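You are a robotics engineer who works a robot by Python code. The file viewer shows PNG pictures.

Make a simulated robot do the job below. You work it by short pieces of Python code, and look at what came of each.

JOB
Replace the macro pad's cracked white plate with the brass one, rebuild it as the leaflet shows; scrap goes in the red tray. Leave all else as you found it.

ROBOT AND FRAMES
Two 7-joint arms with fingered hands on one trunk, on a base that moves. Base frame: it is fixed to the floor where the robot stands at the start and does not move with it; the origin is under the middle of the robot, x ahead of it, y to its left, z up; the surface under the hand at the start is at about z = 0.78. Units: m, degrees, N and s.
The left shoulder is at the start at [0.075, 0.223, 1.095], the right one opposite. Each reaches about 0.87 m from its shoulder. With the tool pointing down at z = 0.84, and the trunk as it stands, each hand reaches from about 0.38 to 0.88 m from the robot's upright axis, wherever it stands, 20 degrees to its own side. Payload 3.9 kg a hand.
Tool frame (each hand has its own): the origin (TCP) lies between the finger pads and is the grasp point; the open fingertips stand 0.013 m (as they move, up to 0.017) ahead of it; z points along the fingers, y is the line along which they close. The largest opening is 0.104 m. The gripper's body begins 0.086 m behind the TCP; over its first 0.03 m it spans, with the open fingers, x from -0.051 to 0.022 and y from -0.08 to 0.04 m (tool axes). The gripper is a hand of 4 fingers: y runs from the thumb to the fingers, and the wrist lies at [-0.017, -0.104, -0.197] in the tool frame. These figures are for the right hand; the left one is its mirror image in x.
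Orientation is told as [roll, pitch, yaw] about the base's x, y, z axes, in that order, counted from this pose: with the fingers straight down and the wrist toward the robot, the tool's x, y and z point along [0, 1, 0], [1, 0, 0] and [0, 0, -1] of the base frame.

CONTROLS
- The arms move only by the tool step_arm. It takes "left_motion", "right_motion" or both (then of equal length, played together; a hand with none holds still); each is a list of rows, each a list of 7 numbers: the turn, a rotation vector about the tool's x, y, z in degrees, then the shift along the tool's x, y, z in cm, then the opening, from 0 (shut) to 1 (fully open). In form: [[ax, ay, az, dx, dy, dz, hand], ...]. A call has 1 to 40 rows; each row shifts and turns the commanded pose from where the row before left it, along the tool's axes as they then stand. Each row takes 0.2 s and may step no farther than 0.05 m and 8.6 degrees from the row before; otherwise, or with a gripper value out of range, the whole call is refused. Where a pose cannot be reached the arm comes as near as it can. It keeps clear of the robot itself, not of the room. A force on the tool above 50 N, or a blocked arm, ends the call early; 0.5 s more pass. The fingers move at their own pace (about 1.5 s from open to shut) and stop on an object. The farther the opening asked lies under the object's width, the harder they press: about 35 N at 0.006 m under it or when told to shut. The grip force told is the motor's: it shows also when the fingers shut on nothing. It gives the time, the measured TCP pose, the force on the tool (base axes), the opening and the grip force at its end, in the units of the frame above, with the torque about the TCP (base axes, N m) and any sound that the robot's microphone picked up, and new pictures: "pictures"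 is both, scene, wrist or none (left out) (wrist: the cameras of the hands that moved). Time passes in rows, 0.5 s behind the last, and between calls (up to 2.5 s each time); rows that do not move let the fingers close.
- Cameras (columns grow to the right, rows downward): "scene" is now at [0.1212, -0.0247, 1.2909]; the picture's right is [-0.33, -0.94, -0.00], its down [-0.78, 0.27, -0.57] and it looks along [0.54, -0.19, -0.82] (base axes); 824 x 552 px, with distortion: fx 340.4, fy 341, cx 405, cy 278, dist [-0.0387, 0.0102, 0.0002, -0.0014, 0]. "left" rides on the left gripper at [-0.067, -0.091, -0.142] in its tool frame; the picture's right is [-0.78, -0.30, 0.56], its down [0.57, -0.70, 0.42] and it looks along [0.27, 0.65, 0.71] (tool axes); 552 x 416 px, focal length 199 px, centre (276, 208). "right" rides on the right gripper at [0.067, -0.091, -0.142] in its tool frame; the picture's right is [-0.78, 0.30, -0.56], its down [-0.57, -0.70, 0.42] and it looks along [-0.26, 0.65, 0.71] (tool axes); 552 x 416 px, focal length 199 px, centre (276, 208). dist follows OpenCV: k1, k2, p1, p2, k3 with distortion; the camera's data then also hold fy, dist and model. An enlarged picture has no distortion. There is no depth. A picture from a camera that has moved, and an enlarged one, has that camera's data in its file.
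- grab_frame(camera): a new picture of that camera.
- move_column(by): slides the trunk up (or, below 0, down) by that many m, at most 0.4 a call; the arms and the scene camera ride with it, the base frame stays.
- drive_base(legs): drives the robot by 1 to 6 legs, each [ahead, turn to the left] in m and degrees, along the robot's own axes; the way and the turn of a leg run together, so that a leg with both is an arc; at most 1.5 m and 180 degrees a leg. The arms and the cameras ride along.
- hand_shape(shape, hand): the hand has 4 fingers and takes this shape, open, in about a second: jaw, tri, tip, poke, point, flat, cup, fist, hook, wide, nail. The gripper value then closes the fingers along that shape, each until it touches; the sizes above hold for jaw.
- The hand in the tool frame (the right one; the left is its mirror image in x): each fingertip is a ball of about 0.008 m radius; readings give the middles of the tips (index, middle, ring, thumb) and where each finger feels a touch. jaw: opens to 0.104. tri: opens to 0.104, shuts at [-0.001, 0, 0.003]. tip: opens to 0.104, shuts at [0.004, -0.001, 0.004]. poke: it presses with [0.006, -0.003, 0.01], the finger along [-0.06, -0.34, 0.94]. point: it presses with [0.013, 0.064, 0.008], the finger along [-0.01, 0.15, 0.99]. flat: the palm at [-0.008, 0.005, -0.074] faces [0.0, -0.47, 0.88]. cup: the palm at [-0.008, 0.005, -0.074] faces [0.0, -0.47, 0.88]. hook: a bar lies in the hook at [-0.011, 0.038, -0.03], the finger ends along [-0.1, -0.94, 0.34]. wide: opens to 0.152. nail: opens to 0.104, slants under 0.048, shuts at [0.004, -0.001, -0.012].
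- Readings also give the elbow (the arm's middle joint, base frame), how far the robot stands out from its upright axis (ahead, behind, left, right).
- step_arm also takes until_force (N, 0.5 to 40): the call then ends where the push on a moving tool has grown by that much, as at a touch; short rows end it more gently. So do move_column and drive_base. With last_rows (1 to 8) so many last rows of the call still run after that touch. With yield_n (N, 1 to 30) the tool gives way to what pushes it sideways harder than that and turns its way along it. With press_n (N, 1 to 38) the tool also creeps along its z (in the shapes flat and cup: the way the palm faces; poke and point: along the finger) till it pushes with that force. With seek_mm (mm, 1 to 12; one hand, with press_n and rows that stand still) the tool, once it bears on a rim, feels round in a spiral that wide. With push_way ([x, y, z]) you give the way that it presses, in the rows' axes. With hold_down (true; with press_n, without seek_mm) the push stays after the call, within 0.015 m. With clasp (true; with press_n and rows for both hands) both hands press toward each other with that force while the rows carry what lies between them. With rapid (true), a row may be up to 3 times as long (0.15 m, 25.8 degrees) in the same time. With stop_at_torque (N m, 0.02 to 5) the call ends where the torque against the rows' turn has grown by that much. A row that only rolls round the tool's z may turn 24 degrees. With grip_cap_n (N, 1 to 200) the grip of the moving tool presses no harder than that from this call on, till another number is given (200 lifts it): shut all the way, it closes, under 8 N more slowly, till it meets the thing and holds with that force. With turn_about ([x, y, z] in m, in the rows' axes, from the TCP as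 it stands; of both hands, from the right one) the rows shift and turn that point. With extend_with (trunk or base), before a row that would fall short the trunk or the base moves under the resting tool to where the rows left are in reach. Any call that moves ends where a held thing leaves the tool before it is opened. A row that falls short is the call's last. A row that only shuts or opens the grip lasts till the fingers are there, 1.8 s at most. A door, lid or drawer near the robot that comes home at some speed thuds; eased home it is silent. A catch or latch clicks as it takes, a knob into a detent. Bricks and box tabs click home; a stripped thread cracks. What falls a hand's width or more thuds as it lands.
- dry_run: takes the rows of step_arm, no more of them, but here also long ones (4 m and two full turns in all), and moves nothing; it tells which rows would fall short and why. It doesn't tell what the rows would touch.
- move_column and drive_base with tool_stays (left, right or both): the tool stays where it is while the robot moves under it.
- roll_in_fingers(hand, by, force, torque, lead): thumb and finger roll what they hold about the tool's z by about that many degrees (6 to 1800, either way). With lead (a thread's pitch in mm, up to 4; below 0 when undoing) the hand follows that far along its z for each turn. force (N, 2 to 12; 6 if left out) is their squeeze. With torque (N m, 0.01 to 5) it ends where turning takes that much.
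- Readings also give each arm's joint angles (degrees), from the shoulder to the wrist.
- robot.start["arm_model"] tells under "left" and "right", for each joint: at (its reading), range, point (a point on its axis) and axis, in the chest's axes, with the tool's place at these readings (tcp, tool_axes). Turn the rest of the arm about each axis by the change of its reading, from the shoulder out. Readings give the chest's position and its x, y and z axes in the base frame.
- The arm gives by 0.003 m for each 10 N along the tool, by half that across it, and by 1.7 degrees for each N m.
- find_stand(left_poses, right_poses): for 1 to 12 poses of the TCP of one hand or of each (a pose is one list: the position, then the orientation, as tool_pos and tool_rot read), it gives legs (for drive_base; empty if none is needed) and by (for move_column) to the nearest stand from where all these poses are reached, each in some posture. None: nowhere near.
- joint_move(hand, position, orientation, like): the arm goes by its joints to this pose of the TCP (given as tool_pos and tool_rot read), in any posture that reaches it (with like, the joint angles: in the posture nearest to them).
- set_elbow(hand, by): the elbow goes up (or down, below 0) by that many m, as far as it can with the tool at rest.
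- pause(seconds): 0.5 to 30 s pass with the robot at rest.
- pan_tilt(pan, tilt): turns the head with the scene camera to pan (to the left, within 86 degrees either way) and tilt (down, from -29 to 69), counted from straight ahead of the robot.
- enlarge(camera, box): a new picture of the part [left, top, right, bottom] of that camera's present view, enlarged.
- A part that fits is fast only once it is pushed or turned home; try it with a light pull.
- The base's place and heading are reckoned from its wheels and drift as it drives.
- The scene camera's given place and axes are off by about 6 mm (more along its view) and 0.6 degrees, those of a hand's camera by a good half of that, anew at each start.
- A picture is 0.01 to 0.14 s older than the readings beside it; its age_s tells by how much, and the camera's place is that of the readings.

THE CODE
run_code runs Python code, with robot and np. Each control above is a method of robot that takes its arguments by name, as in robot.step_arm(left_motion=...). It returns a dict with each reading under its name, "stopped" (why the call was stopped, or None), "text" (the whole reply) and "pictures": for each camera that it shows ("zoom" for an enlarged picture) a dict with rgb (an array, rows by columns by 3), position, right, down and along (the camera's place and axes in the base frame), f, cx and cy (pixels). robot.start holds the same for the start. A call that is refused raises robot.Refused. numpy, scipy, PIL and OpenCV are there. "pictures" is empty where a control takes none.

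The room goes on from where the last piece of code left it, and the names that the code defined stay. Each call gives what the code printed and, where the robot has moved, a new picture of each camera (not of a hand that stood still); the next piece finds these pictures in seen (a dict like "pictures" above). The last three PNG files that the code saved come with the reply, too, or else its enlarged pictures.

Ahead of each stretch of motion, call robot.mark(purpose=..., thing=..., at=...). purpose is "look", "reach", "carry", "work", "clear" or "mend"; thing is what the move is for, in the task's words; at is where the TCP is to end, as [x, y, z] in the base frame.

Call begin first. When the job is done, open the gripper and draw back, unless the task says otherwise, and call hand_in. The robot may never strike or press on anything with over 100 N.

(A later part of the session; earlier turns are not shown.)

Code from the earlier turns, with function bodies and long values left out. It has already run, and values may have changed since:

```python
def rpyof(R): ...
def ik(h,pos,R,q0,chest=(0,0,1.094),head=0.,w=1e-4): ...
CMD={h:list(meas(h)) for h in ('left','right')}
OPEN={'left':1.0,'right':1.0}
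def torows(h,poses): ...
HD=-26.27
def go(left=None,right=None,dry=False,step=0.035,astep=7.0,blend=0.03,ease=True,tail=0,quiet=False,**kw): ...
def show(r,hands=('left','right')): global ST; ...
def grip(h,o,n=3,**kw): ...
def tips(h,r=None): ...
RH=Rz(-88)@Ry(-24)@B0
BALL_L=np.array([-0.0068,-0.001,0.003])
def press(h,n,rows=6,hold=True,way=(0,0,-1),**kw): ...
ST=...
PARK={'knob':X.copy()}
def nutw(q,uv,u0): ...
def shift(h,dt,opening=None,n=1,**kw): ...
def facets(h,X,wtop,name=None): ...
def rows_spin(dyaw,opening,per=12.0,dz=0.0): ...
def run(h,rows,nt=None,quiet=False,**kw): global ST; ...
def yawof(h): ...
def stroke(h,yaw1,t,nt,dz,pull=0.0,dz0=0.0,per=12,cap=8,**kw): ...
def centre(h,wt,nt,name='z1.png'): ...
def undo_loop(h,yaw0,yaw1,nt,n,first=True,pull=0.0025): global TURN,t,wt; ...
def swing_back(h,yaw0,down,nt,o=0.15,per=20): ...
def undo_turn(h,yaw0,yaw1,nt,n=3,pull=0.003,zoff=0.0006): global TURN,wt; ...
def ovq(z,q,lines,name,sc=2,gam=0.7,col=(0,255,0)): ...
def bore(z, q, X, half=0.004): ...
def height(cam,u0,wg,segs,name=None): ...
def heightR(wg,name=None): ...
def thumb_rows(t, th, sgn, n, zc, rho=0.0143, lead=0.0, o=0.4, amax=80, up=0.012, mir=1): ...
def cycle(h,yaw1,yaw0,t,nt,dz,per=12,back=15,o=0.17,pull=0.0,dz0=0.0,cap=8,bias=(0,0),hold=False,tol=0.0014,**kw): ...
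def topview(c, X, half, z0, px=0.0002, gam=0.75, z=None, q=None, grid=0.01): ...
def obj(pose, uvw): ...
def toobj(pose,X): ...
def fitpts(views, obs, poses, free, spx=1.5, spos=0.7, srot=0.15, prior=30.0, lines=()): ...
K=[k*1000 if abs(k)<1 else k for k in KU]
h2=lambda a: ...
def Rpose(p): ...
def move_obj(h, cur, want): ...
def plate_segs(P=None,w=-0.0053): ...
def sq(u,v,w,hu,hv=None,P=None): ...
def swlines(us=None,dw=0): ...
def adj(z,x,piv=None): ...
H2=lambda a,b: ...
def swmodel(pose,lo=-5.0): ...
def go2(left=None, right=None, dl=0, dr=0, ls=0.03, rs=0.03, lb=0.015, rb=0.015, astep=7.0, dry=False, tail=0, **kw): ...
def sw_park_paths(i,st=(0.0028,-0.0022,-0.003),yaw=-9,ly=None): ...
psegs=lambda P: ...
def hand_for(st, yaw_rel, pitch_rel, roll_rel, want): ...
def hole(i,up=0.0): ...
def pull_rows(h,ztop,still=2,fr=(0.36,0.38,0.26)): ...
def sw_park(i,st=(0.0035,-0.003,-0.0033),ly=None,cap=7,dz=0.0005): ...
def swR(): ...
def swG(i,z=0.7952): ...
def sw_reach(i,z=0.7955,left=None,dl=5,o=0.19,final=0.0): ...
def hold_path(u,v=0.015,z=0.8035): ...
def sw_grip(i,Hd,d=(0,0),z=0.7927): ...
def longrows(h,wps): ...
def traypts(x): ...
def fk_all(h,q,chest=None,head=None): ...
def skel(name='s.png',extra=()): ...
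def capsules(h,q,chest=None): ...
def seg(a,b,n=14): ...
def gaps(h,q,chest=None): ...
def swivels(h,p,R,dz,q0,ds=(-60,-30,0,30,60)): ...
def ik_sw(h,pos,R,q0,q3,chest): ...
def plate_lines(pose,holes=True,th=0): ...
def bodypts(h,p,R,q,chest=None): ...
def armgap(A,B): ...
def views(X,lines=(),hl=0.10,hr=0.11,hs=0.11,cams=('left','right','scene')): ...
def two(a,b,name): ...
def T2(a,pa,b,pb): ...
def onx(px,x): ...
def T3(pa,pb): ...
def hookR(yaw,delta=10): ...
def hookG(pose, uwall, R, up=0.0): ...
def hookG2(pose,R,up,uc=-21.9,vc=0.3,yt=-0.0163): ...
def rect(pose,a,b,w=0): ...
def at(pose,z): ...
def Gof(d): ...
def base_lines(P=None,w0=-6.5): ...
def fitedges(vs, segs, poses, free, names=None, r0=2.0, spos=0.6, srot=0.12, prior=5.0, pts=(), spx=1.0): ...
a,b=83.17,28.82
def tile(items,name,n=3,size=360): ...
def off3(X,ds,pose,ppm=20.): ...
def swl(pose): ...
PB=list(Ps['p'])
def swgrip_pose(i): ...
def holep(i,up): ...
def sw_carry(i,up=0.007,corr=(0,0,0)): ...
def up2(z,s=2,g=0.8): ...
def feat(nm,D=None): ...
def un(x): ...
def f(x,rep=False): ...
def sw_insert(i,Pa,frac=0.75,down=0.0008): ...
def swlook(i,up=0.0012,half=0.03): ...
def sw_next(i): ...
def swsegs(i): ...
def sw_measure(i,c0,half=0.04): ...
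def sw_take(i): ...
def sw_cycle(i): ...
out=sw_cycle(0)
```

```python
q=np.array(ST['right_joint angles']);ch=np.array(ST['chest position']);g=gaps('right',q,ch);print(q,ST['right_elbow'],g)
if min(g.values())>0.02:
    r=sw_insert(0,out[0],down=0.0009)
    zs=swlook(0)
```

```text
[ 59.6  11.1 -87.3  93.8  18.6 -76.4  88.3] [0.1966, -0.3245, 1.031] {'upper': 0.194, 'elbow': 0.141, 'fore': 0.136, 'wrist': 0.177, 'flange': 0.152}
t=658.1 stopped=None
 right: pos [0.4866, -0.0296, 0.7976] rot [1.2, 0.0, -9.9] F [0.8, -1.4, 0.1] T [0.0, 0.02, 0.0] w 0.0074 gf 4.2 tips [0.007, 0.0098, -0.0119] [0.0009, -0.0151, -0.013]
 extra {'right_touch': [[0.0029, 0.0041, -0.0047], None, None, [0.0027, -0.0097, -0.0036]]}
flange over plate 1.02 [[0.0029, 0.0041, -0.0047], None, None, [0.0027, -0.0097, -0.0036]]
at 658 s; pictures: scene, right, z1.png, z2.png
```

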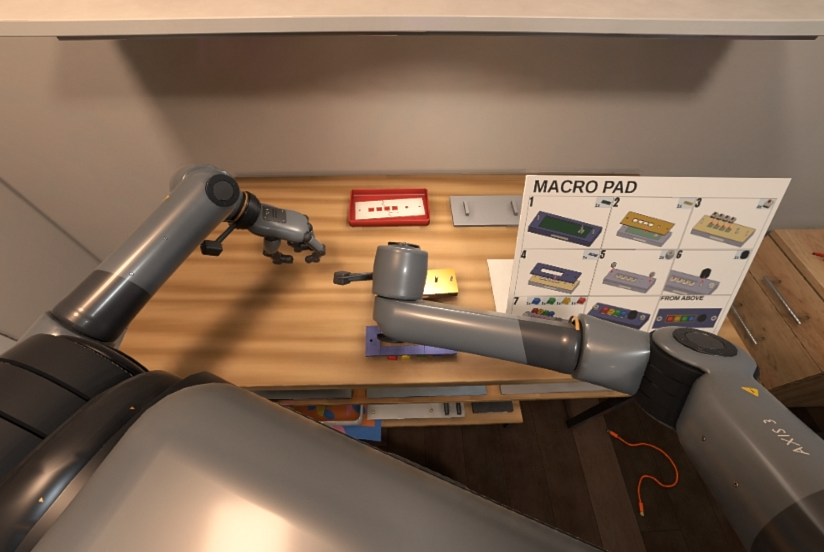

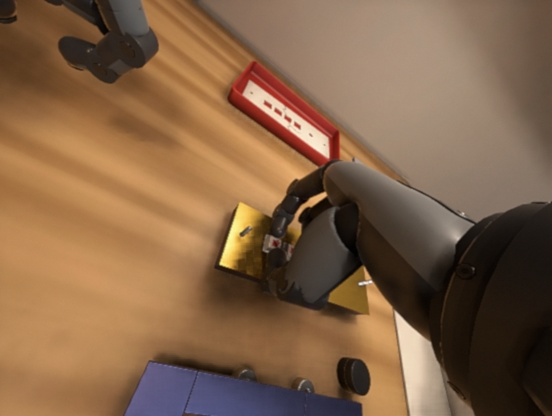

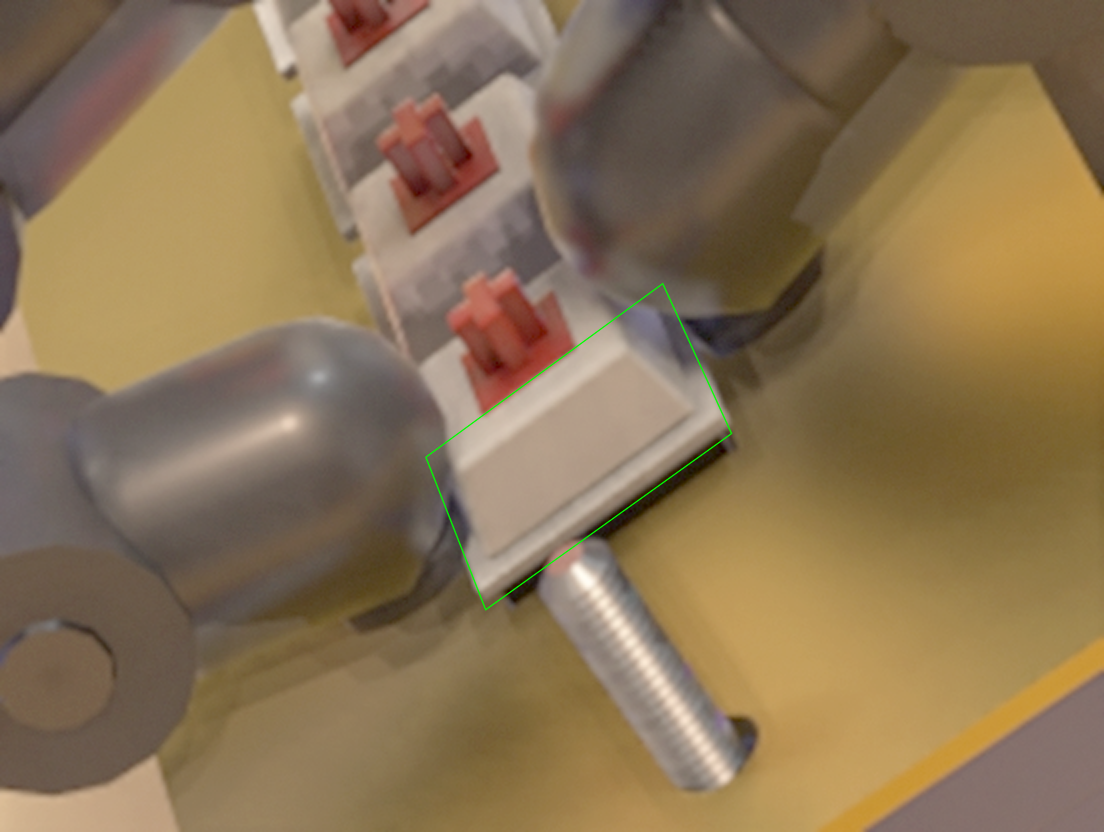

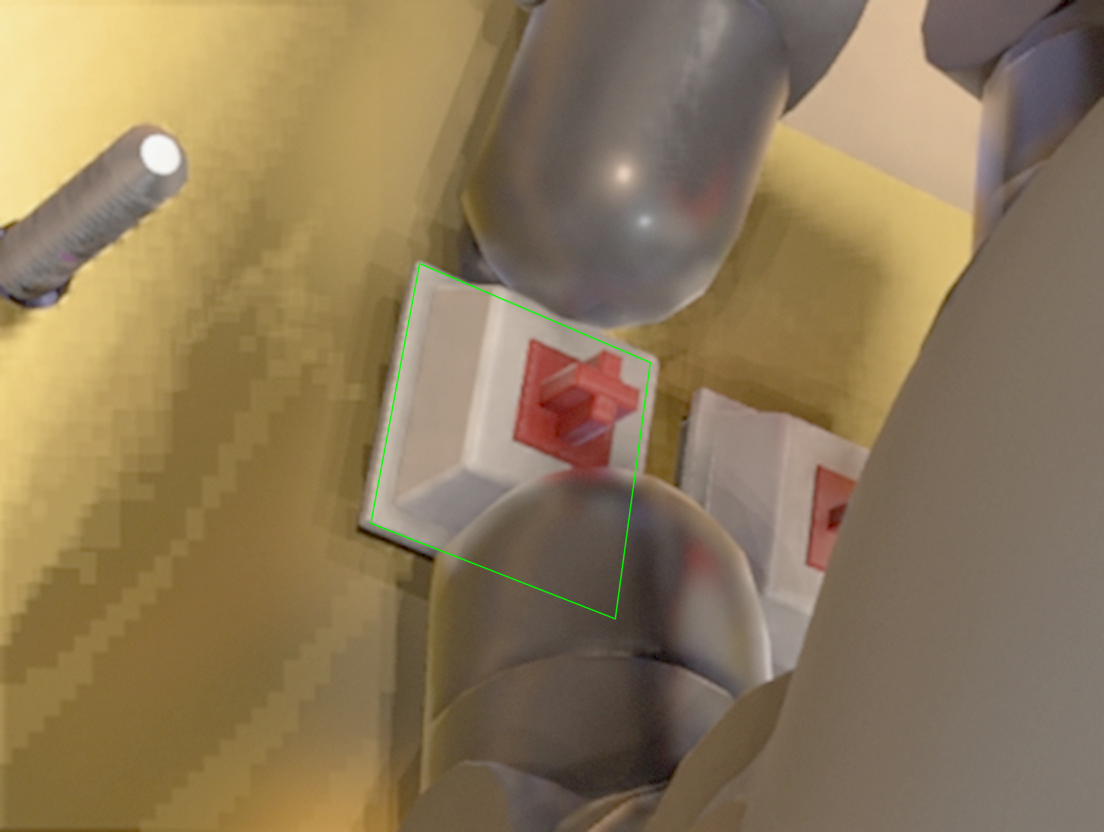

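```python
print(rpyof(RH));print(PARK['frame'])
print([k for k in PARK])
```

```text
[  0. -24. -88.]
{'cmd': [array([ 0.3636, -0.0541,  0.7959]), array([[ 0.0677,  0.9937,  0.0895],
       [ 0.9976, -0.066 , -0.022 ],
       [-0.0159,  0.0908, -0.9957]])], 'tips': array([[ 0.3964, -0.0457,  0.7944],
       [ 0.3975, -0.067 ,  0.795 ],
       [ 0.3512, -0.0821,  0.8598],
       [ 0.3275, -0.0515,  0.7897]]), 'w': 0.0509}
['knob', 'blue', 'green', 'yellow', 'red', 'nutL', 'nutR', 'frame', 'sw2', 'sw3', 'sw1', 'sw0']
at 658 s; pictures: none, as the robot has not moved
```

```python
def pokeG(X,R=RH): return np.asarray(X)+[0,0,0.0065]-R@BALL_L
def stem(i,up=0.0): return obj(PB,[K[i]/1000,0,0.0125+up])[0]
RF=PARK['frame']['cmd'][1];FW=np.array([0.358,-0.056,0.832])
ql=np.array(ST['left_joint angles']);qr=np.array(ST['right_joint angles']);ch=np.array(ST['chest position'])
qr2,e=ik('right',FW,RF,qr,ch,HD);print(qr2.round(0),e,gaps('right',qr2,ch))
for i in (0,3):
    q2,e=ik('left',pokeG(stem(i)),RH,ql,ch,HD);print(i,pokeG(stem(i)),q2.round(0),round(e,4),armgap(bodypts('left',pokeG(stem(i)),RH,q2,ch),bodypts('right',FW,RF,qr2,ch)))
print(BALL_L)
p,R0=CMD['right'];o=0.19
robot.mark(purpose='clear',thing='switch 1',at=FW.tolist())
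r=run('right',torows('right',[(p+[0,0,0.0002],R0,o),(p+[0,0,0.0004],R0,o),(p+[0,0,0.002],R0,o)]),quiet=True);print(r.get('right_touch'))
r=robot.hand_shape(shape='poke',hand='left');OPEN['left']=1.0;show(r,('left',));print(r['left_fingertips'])
p,R0=CMD['right']
Wr=[(p+[0,0,0.026],R0,o),(np.array([0.42,-0.048,0.835]),RF,o),(FW,RF,o)]
Wl=[(pokeG(stem(0))+[0.004,0.05,0.022],RH,1.0),(pokeG(stem(0,0.012)),RH,1.0),(pokeG(stem(0,0.003)),RH,1.0)]
PS,r=go2(left=Wl,right=Wr,dl=3,ls=0.026,rs=0.026,lb=0.01,rb=0.012,dry=True)
for k in range(0,len(PS['left'])):
    ql,e=ik('left',*PS['left'][k][:2],ql,ch,HD);qr,e=ik('right',*PS['right'][k][:2],qr,ch,HD);print(k,PS['left'][k][0].round(3),armgap(bodypts('left',*PS['left'][k][:2],ql,ch),bodypts('right',*PS['right'][k][:2],qr,ch)))
```

```text
[ 54.  27. -95. 125.   6. -87.  93.] 2.1942353952044402e-05 {'upper': 0.23, 'elbow': 0.205, 'fore': 0.214, 'wrist': 0.234, 'flange': 0.168}
0 [ 0.4923 -0.0261  0.821 ] [-10.  36.  -1. 120.  82. -62. -53.] 0.0 (0.055, 'idx', 'idx')
3 [ 0.4934 -0.0833  0.821 ] [ -4.  32.  -8. 118.  74. -60. -47.] 0.0 (0.052, 'thenar', 'idx')
[-0.0068 -0.001   0.003 ]
t=659.9 stop=None F=[-0.2, 0.4, -0.2] T=[-0.02, -0.01, 0.01] w=0.0206 gf=0.1 yaw=-9.9 
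None
t=661.5 stopped=None
 left: pos [0.5347, 0.1597, 0.8272] rot [0.0, -0.1, -79.9] F [-0.3, -0.5, 0.6] T [0.01, -0.02, -0.01] w 0.0 gf 0.0 tips [-0.0068, -0.0042, 0.0014] [-0.0182, 0.0023, -0.0341]
[[-0.0068, -0.0042, 0.0014], [0.011, -0.0032, -0.0391], [0.0296, -0.0068, -0.0468], [-0.0182, 0.0023, -0.0341]]
13 every row is in reach
0 [0.535 0.16  0.825] (0.112, 'idx', 'idx')
1 [0.535 0.16  0.825] (0.116, 'idx', 'idx')
2 [0.535 0.16  0.825] (0.124, 'idx', 'idx')
3 [0.532 0.148 0.827] (0.125, 'idx', 'idx')
4 [0.525 0.126 0.83 ] (0.117, 'idx', 'idx')
5 [0.519 0.103 0.833] (0.112, 'idx', 'idx')
6 [0.512 0.08  0.836] (0.105, 'idx', 'idx')
7 [0.506 0.058 0.839] (0.093, 'idx', 'idx')
8 [0.499 0.035 0.842] (0.077, 'idx', 'idx')
9 [0.495 0.012 0.841] (0.064, 'idx', 'idx')
10 [ 0.493 -0.012  0.836] (0.057, 'idx', 'idx')
11 [ 0.492 -0.026  0.831] (0.056, 'idx', 'idx')
12 [ 0.492 -0.026  0.824] (0.055, 'idx', 'idx')
at 662 s; pictures: scene, right, left
```

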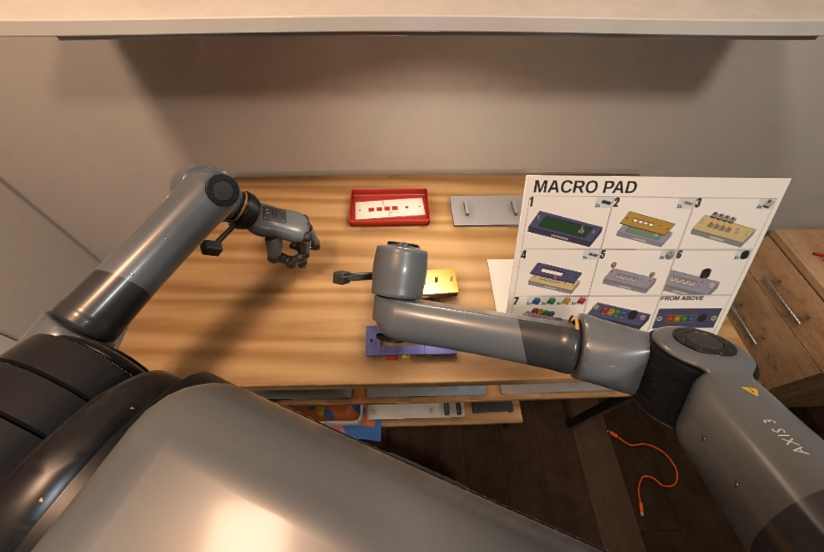

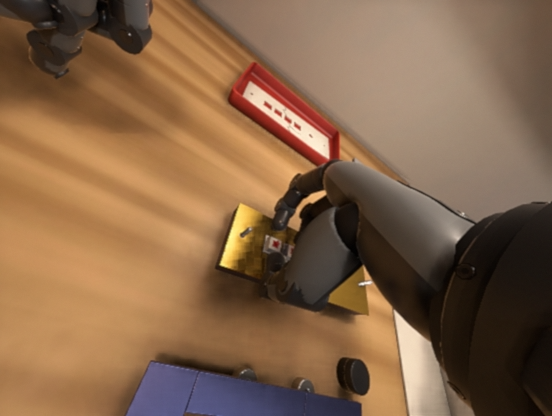

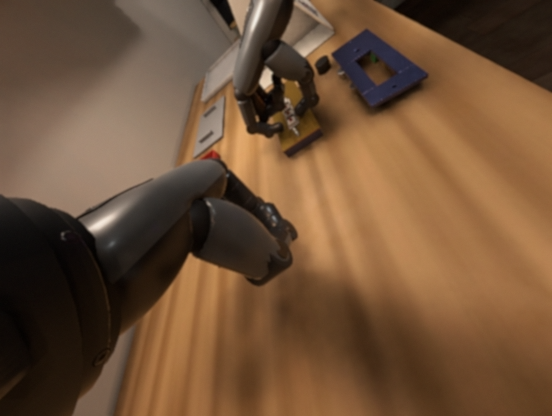

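```python
robot.mark(purpose='reach',thing='switch 1, to press it home',at=pokeG(stem(0)).round(4).tolist())
r=go2(left=Wl,right=Wr,dl=3,ls=0.026,rs=0.026,lb=0.01,rb=0.012,tail=1)
print(r['left_fingertips'],toobj(PB,tips('left')).round(1),K[0])
zs=views(obj(PB,[-0.02,0,0.008])[0],[swmodel(holep(i,0.0015))[0] for i in range(4)],hl=0.05,hr=0.055,hs=0.055)
```

```text
t=664.5 stopped=None
 left: pos [0.4922, -0.0256, 0.8241] rot [-0.3, -24.0, -88.0] F [-0.6, -0.7, 0.7] T [0.02, 0.0, 0.01] w 0.0 gf 0.1 tips [-0.0078, 0.0, 0.0031] [-0.0069, -0.0034, -0.0399]
 right: pos [0.3579, -0.0554, 0.8326] rot [-0.7, -5.1, -4.0] F [-0.5, 0.3, 0.0] T [0.02, 0.0, -0.01] w 0.0206 gf 0.0 tips [0.0096, 0.0168, -0.0117] [-0.0001, -0.0185, -0.013]
  left cmd-aim [-0.6  0.5  1.5] cam-cmd [ 0.7 -1.3 -1.2] read-cmd [ 0.5  0.1 -1.4]
  right cmd-aim [-0.  0.  0.] cam-cmd [-0.9 -0.7  0.1] read-cmd [-0.1  0.6  0.6]
[[-0.0078, 0.0, 0.0031], [0.011, -0.0028, -0.0453], [0.0296, -0.0072, -0.0544], [-0.0069, -0.0034, -0.0399]] [[-43.8  -1.3  23.1]
 [-66.3  17.3  66.1]
 [-74.3  35.8  72.6]
 [-64.4  -0.6  61. ]] -44.476412205915
at 665 s; pictures: scene, right, left, z1.png, z2.png, z3.png
```

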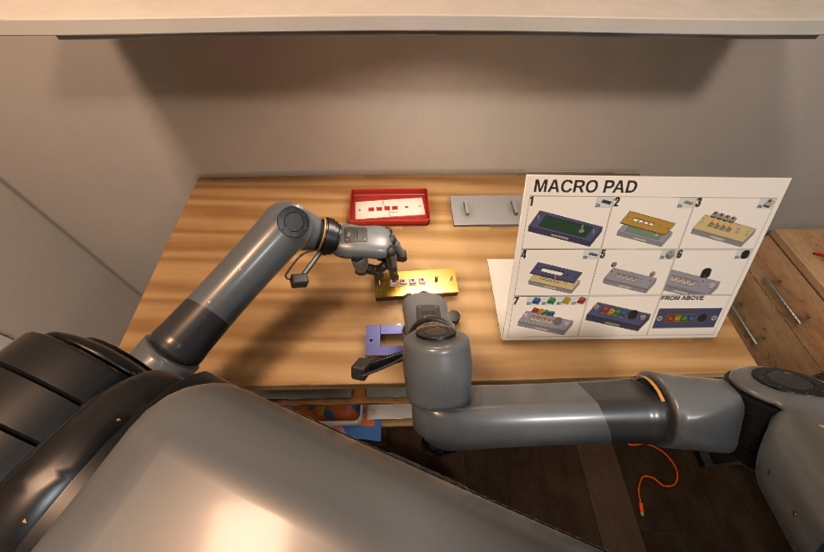

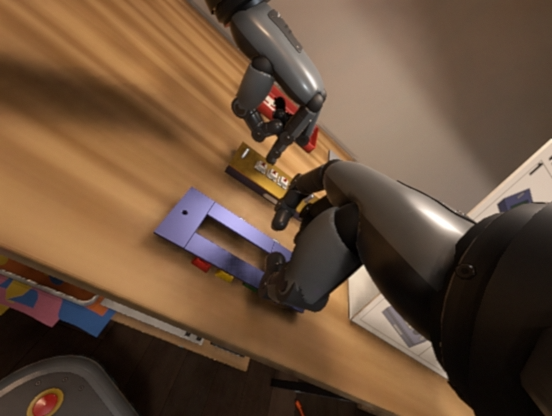

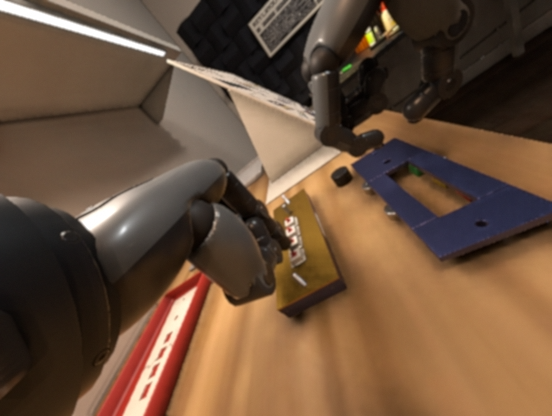

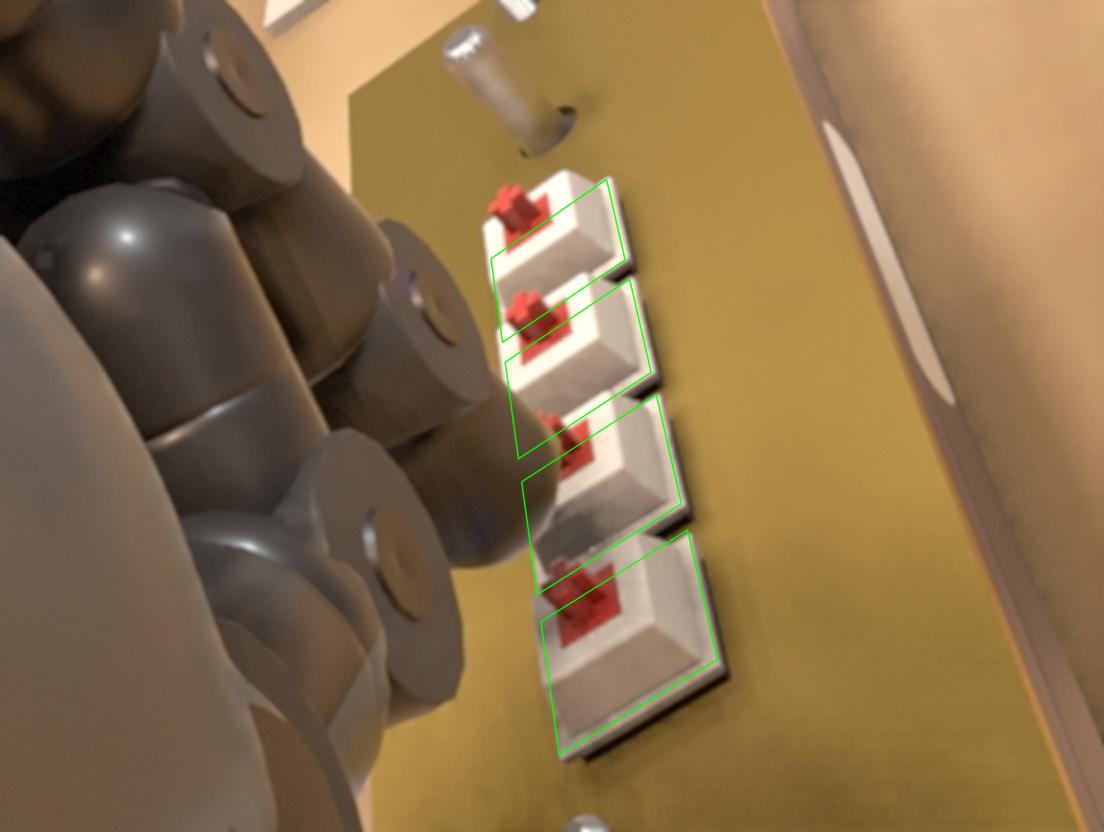

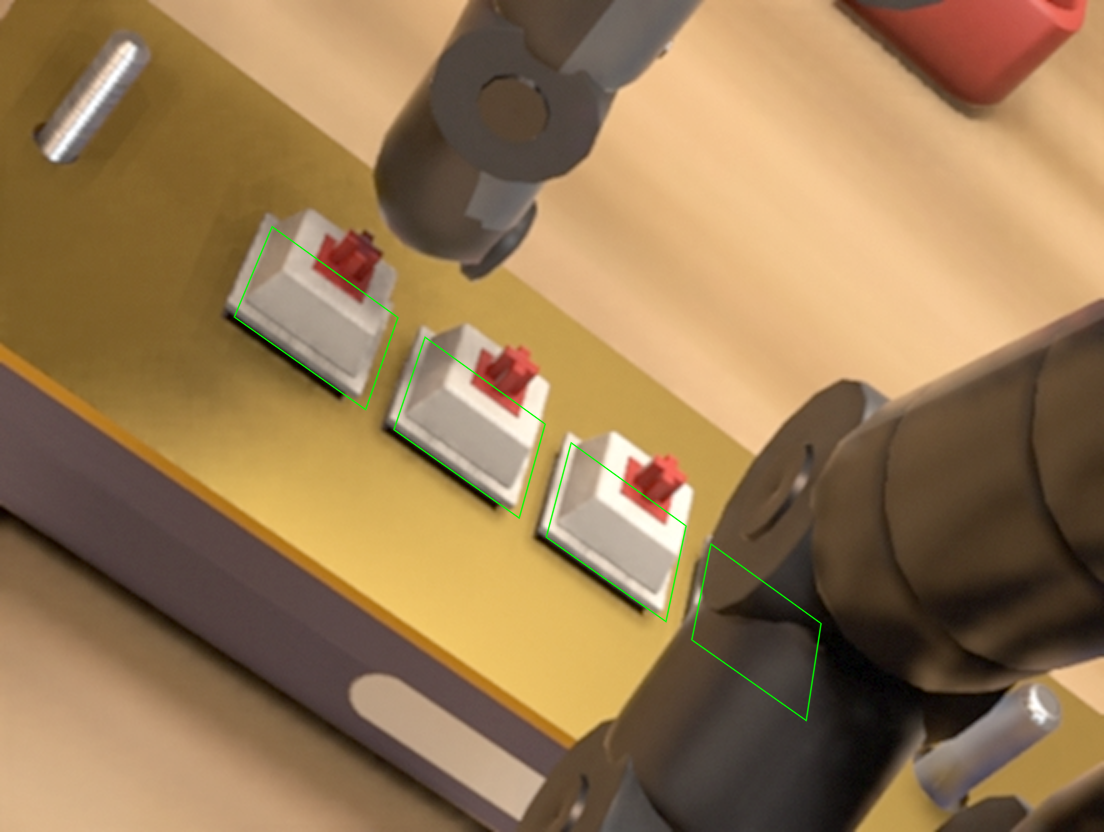

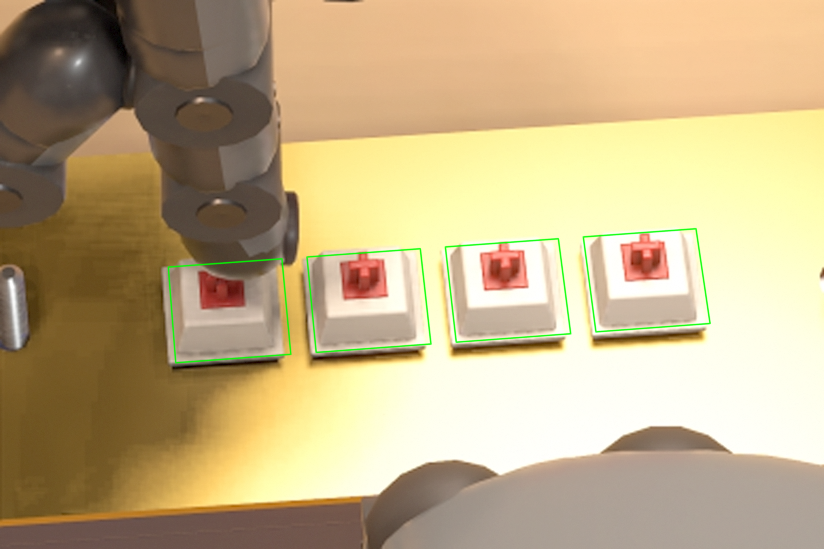

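```python
PCOR=np.array([0.0002,0.0012,0])
robot.mark(purpose='work',thing='switch 1, press home',at=(pokeG(stem(0,-0.005))+PCOR).round(4).tolist())
r=go(left=[(pokeG(stem(0,0.0005))+PCOR,RH,1.0)],step=0.003,ease=False)
r=press('left',15,rows=6,hold=False)
print(CMD['left'][0],r['left_fingertips'][0],toobj(PB,tips('left')[0]).round(1))
zs=views(obj(PB,[-0.02,0,0.008])[0],[],hl=0.05,hr=0.055,hs=0.055)
```

```text
t=665.2 stopped=None
 left: pos [0.4924, -0.025, 0.8211] rot [-0.2, -24.0, -88.0] F [-0.9, -0.5, 0.2] T [0.01, -0.01, 0.0] w 0.0 gf 0.1 tips [-0.0078, 0.0, 0.0031] [-0.0069, -0.0034, -0.0399]
  left cmd-aim [0.1 0.1 0. ] cam-cmd [ 1.5 -0.8 -1.3] read-cmd [-0.2 -0.1 -0.4] rot cam-cmd [ 0.04  0.17 -0.19]
t=666.6 stopped=None
 left: pos [0.4935, -0.0245, 0.817] rot [0.0, -24.3, -88.1] F [-0.3, 0.9, 14.7] T [-0.03, 0.1, 0.01] w 0.0 gf 0.0 tips [-0.0078, 0.0, 0.0031] [-0.0069, -0.0034, -0.0399]
 extra {'left_mean force': [0.28, 0.64, 11.5], 'left_touch': [[-0.0069, -0.002, 0.0085], None, None, None], 'right_mean force': [-0.21, 0.02, 0.25], 'heard': 'snap'}
[ 0.4929 -0.0248  0.81  ] [-0.0078, 0.0, 0.0031] [[-44.6   0.3  15.5]]
at 667 s; pictures: scene, left, z1.png, z2.png, z3.png
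```

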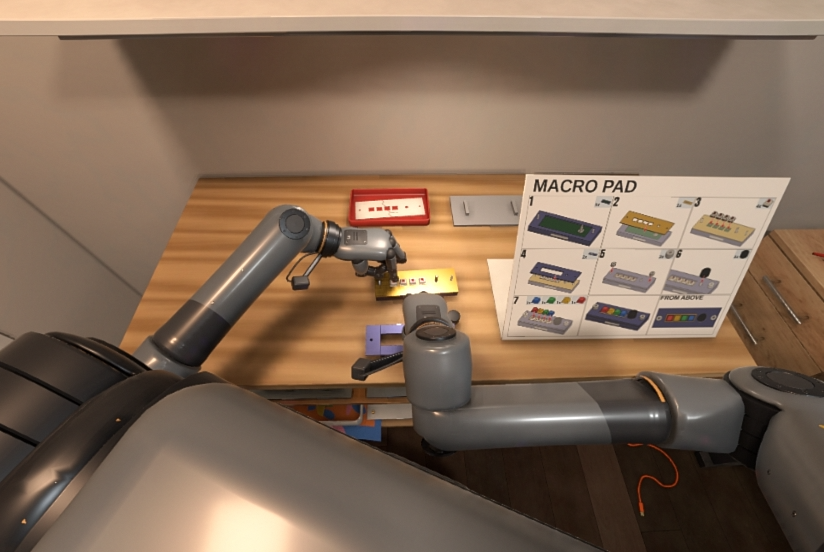

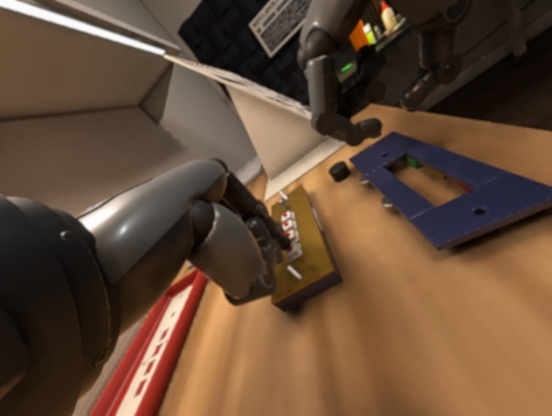

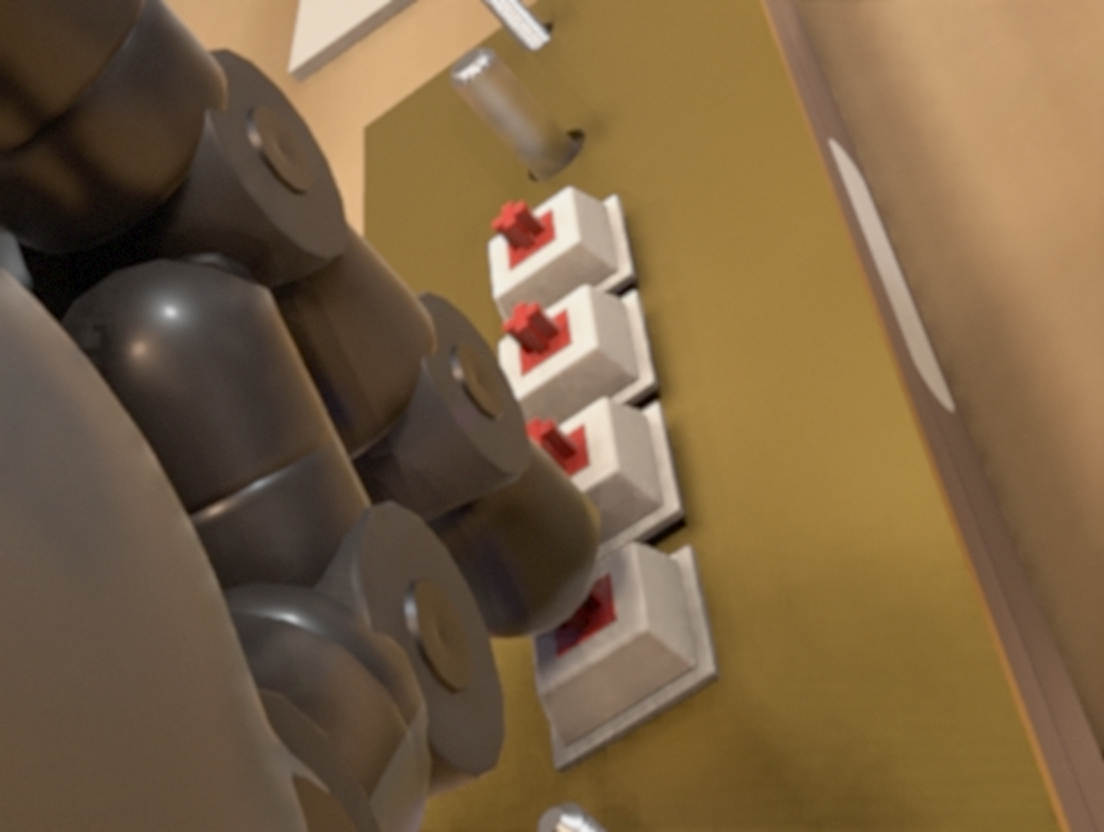

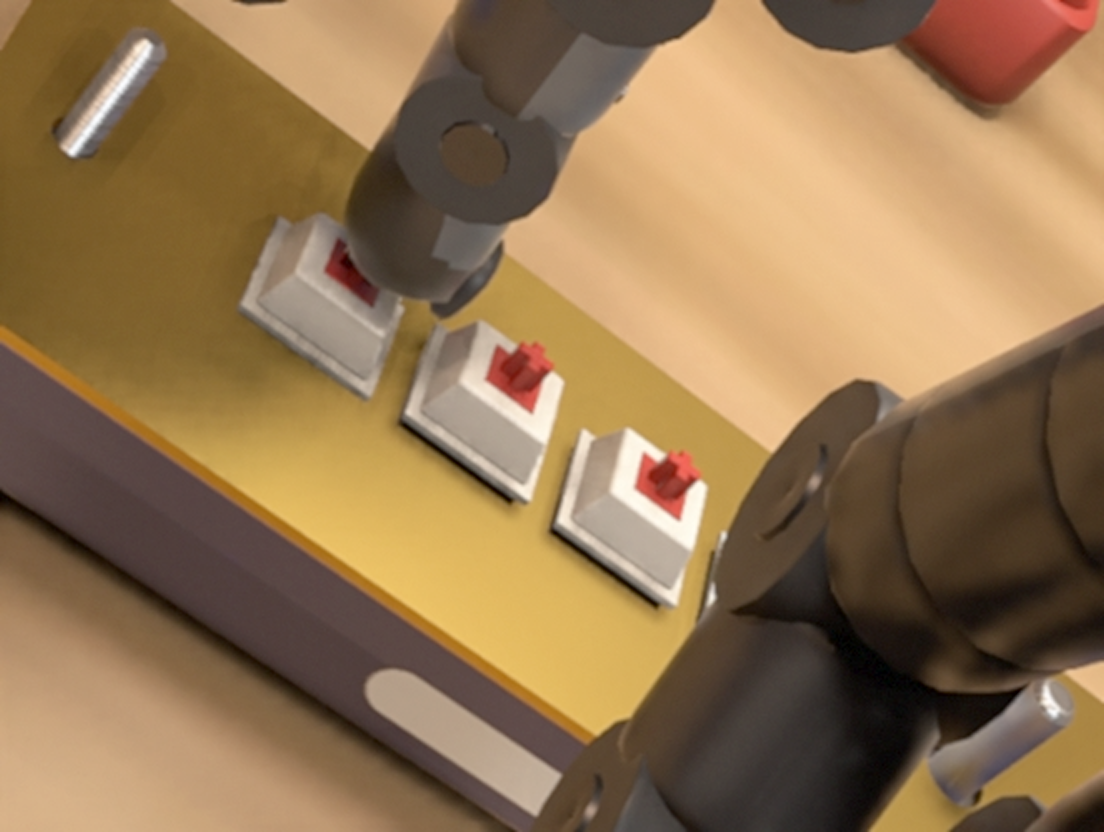

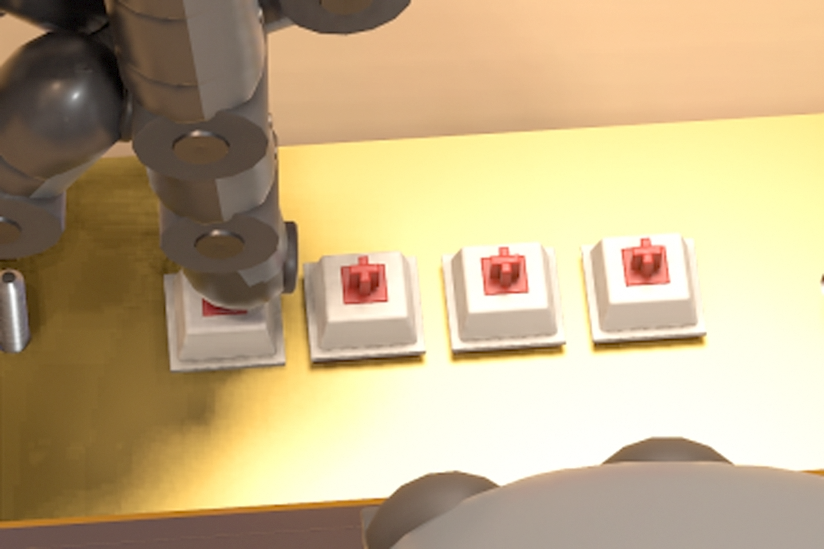

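```python
PCOR=np.array([-0.0003,0.0014,0])
for i in (1,2,3):
    p=CMD['left'][0].copy();G=pokeG(stem(i,0.0005))+PCOR
    robot.mark(purpose='work',thing=f'switch {i+1}, press home',at=(G-[0,0,0.005]).round(4).tolist())
    r=go(left=[(np.array([p[0],p[1],G[2]+0.0065]),RH,1.0),(G+[0,0,0.0065],RH,1.0),(G,RH,1.0)],step=0.009,blend=0.004,quiet=True)
    if r['stopped']: break
    r=press('left',15,rows=6,hold=False)
    print(i,CMD['left'][0],toobj(PB,tips('left')[0]).round(1),K[i])
    if r['stopped'] or 'heard' not in r: break
zs=views(obj(PB,[-0.015,0,0.008])[0],[],hl=0.06,hr=0.055,hs=0.055)
```

```text
t=668.5 stopped=None
 left: pos [0.493, -0.0438, 0.821] rot [-0.2, -23.9, -88.1] F [0.2, 0.5, -0.4] T [-0.02, -0.03, -0.04] w 0.0 gf 0.0 tips [-0.0064, -0.0009, 0.0028] [-0.0069, -0.0034, -0.0399]
  left cmd-aim [-0.2 -0.  -0.1] cam-cmd [1.6 0.5 0.1] read-cmd [ 0.8 -0.  -0.4] rot cam-cmd [ 0.1   0.2  -0.11]
t=669.9 stopped=None
 left: pos [0.4924, -0.0432, 0.8176] rot [0.0, -24.5, -88.1] F [0.1, 0.3, 14.5] T [-0.03, 0.12, 0.02] w 0.0 gf 0.1 tips [-0.0075, -0.0003, 0.0029] [-0.0075, -0.0032, -0.0401]
 extra {'left_mean force': [0.08, 0.62, 11.46], 'left_touch': [[-0.0073, -0.0019, 0.0079], None, None, None], 'right_mean force': [-0.15, 0.23, 0.07], 'heard': 'snap'}
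1 [ 0.4929 -0.0439  0.8101] [[-26.6  -0.4  15.2]] -25.426412205915003
t=671.7 stopped=None
 left: pos [0.4923, -0.0634, 0.8223] rot [-0.2, -23.9, -88.1] F [0.3, -0.5, 1.0] T [-0.02, -0.02, 0.01] w 0.0 gf 0.2 tips [-0.0075, -0.0003, 0.0029] [-0.0068, -0.0054, -0.0394]
  left cmd-aim [-0.1 -0.2  0.2] cam-cmd [ 0.7 -0.3 -0.4] read-cmd [-0.3 -0.4  0.6] rot cam-cmd [ 0.09  0.19 -0.13]
t=673.5 stopped=None
 left: pos [0.4922, -0.0646, 0.8136] rot [0.0, -24.4, -88.1] F [0.3, -1.9, 9.0] T [-0.08, 0.06, 0.02] w 0.0 gf 0.1 tips [-0.0067, 0.0049, 0.0049] [-0.0071, -0.0028, -0.0404]
 extra {'left_mean force': [0.26, -0.26, 10.04], 'left_touch': [[-0.0103, 0.0057, 0.0107], None, None, None], 'right_mean force': [0.16, 0.03, 0.21], 'heard': 'snap, snap'}
2 [ 0.4919 -0.0629  0.809 ] [[ 0.3 -0.6 12.2]] -6.376412205915
t=675.3 stopped=None
 left: pos [0.4942, -0.083, 0.8211] rot [-0.2, -24.1, -88.0] F [0.5, -0.1, -0.3] T [-0.04, 0.0, 0.0] w 0.0 gf 0.0 tips [-0.007, 0.0005, 0.0029] [-0.0074, -0.004, -0.0403]
  left cmd-aim [ 0.3  0.2 -0.1] cam-cmd [ 0.9 -1.4 -1. ] read-cmd [ 0.9 -1.3 -0.3] rot cam-cmd [-0.09  0.12 -0.1 ]
t=676.7 stopped=None
 left: pos [0.494, -0.0812, 0.8183] rot [0.2, -24.6, -88.0] F [0.3, -0.4, 14.5] T [-0.04, 0.1, -0.01] w 0.0 gf 0.1 tips [-0.007, 0.0005, 0.0029] [-0.0074, -0.004, -0.0403]
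 extra {'left_mean force': [-0.11, 0.33, 11.48], 'left_touch': [[-0.0074, -0.0019, 0.0066], None, None, None], 'right_mean force': [0.06, 0.18, 0.27]}
3 [ 0.4937 -0.0823  0.8094] [[12.7  0.6 16.4]] 12.673587794085003
at 677 s; pictures: scene, left, z1.png, z2.png, z3.png
```

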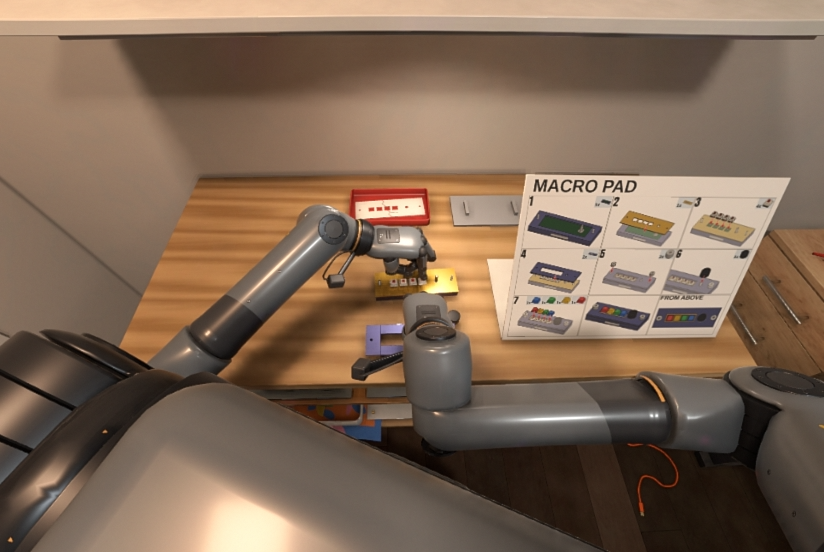

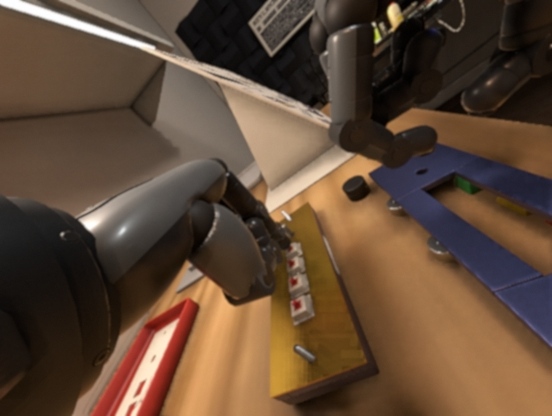

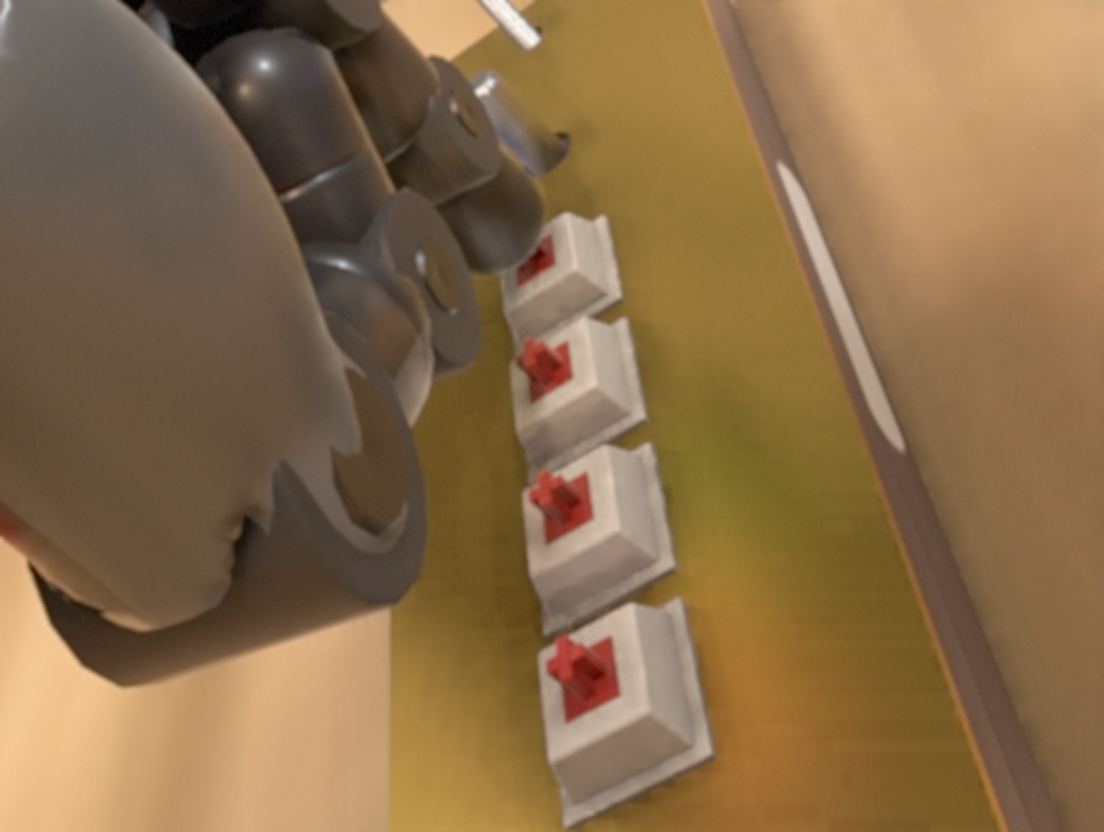

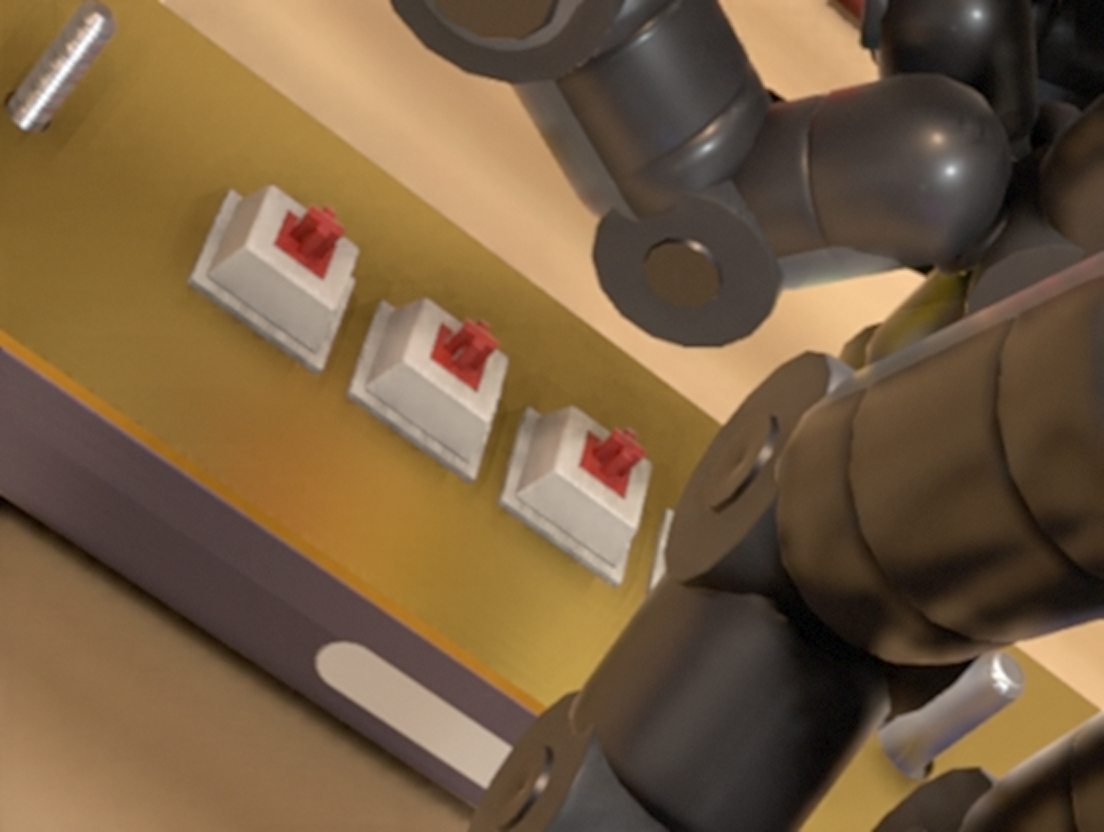

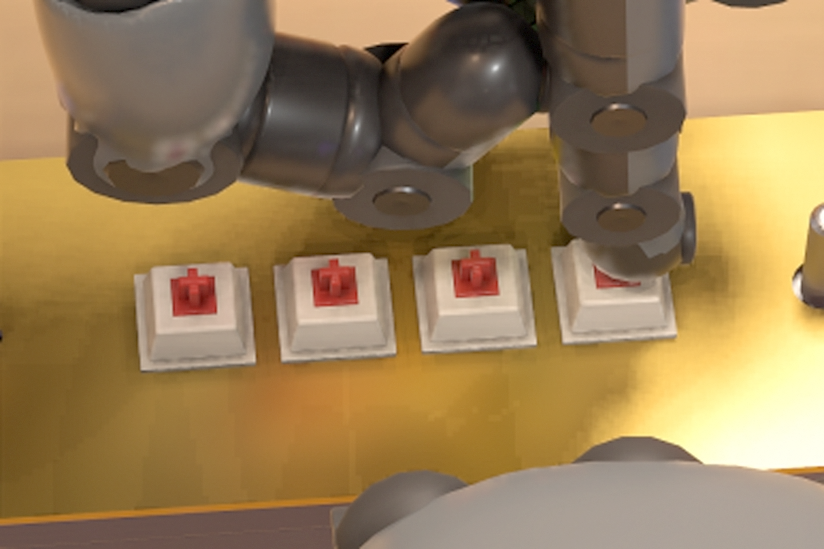

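```python
p=CMD['left'][0].copy()
LW2=np.array([0.515,0.085,0.832])
robot.mark(purpose='clear',thing='switches',at=LW2.tolist())
r=go(left=[(np.array([p[0],p[1],0.838]),RH,1.0),(np.array([0.505,0.02,0.842]),RH,1.0),(LW2,RH,1.0)],step=0.026,blend=0.01)
robot.mark(purpose='reach',thing='blue top frame',at=PARK['frame']['cmd'][0].round(4).tolist())
r=robot.hand_shape(shape='tri',hand='right');OPEN['right']=1.0;show(r,('right',))
def frame_lines(pose):
    sq_=lambda u0,u1,v,w:np.array([[u0,-v,w],[u1,-v,w],[u1,v,w],[u0,v,w],[u0,-v,w]])/1000;t=np.linspace(0,2*np.pi,20)
    return [obj(pose,sq_(-a,a,b,0)),obj(pose,sq_(-56,24.2,11.8,0))]+[obj(pose,np.c_[u+rr*np.cos(t),rr*np.sin(t),0*t]/1000) for u,rr in ((-73.2,3),(73.2,3),(41.7,4.5))]
FR=[0.364,-0.051,0.7957,-3,0,-3.3]
zf=views(np.array(FR[:3]),frame_lines(FR),hl=0.12,hr=0.13,hs=0.11)
```

```text
t=679.0 stopped=None
 left: pos [0.5146, 0.0852, 0.8319] rot [-0.1, -24.2, -88.1] F [-1.0, -0.1, -0.5] T [0.02, -0.02, -0.02] w 0.0 gf 0.0 tips [-0.007, 0.0005, 0.0029] [-0.0077, -0.0032, -0.04]
  left cmd-aim [-0.2 -0.1  0.2] cam-cmd [ 2.2  0.3 -0.5] read-cmd [-0.2  0.3 -0.3] rot cam-cmd [-0.12  0.17 -0.02]
t=679.9 stopped=None
 right: pos [0.3576, -0.0578, 0.8318] rot [-0.6, -5.2, -3.9] F [-0.2, 0.2, 0.5] T [0.0, 0.03, 0.0] w 0.0977 gf 0.1 tips [0.0123, 0.0555, 0.0039] [0.0001, -0.0584, 0.002]
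at 680 s; pictures: scene, right, left, z1.png, z2.png, z3.png
```

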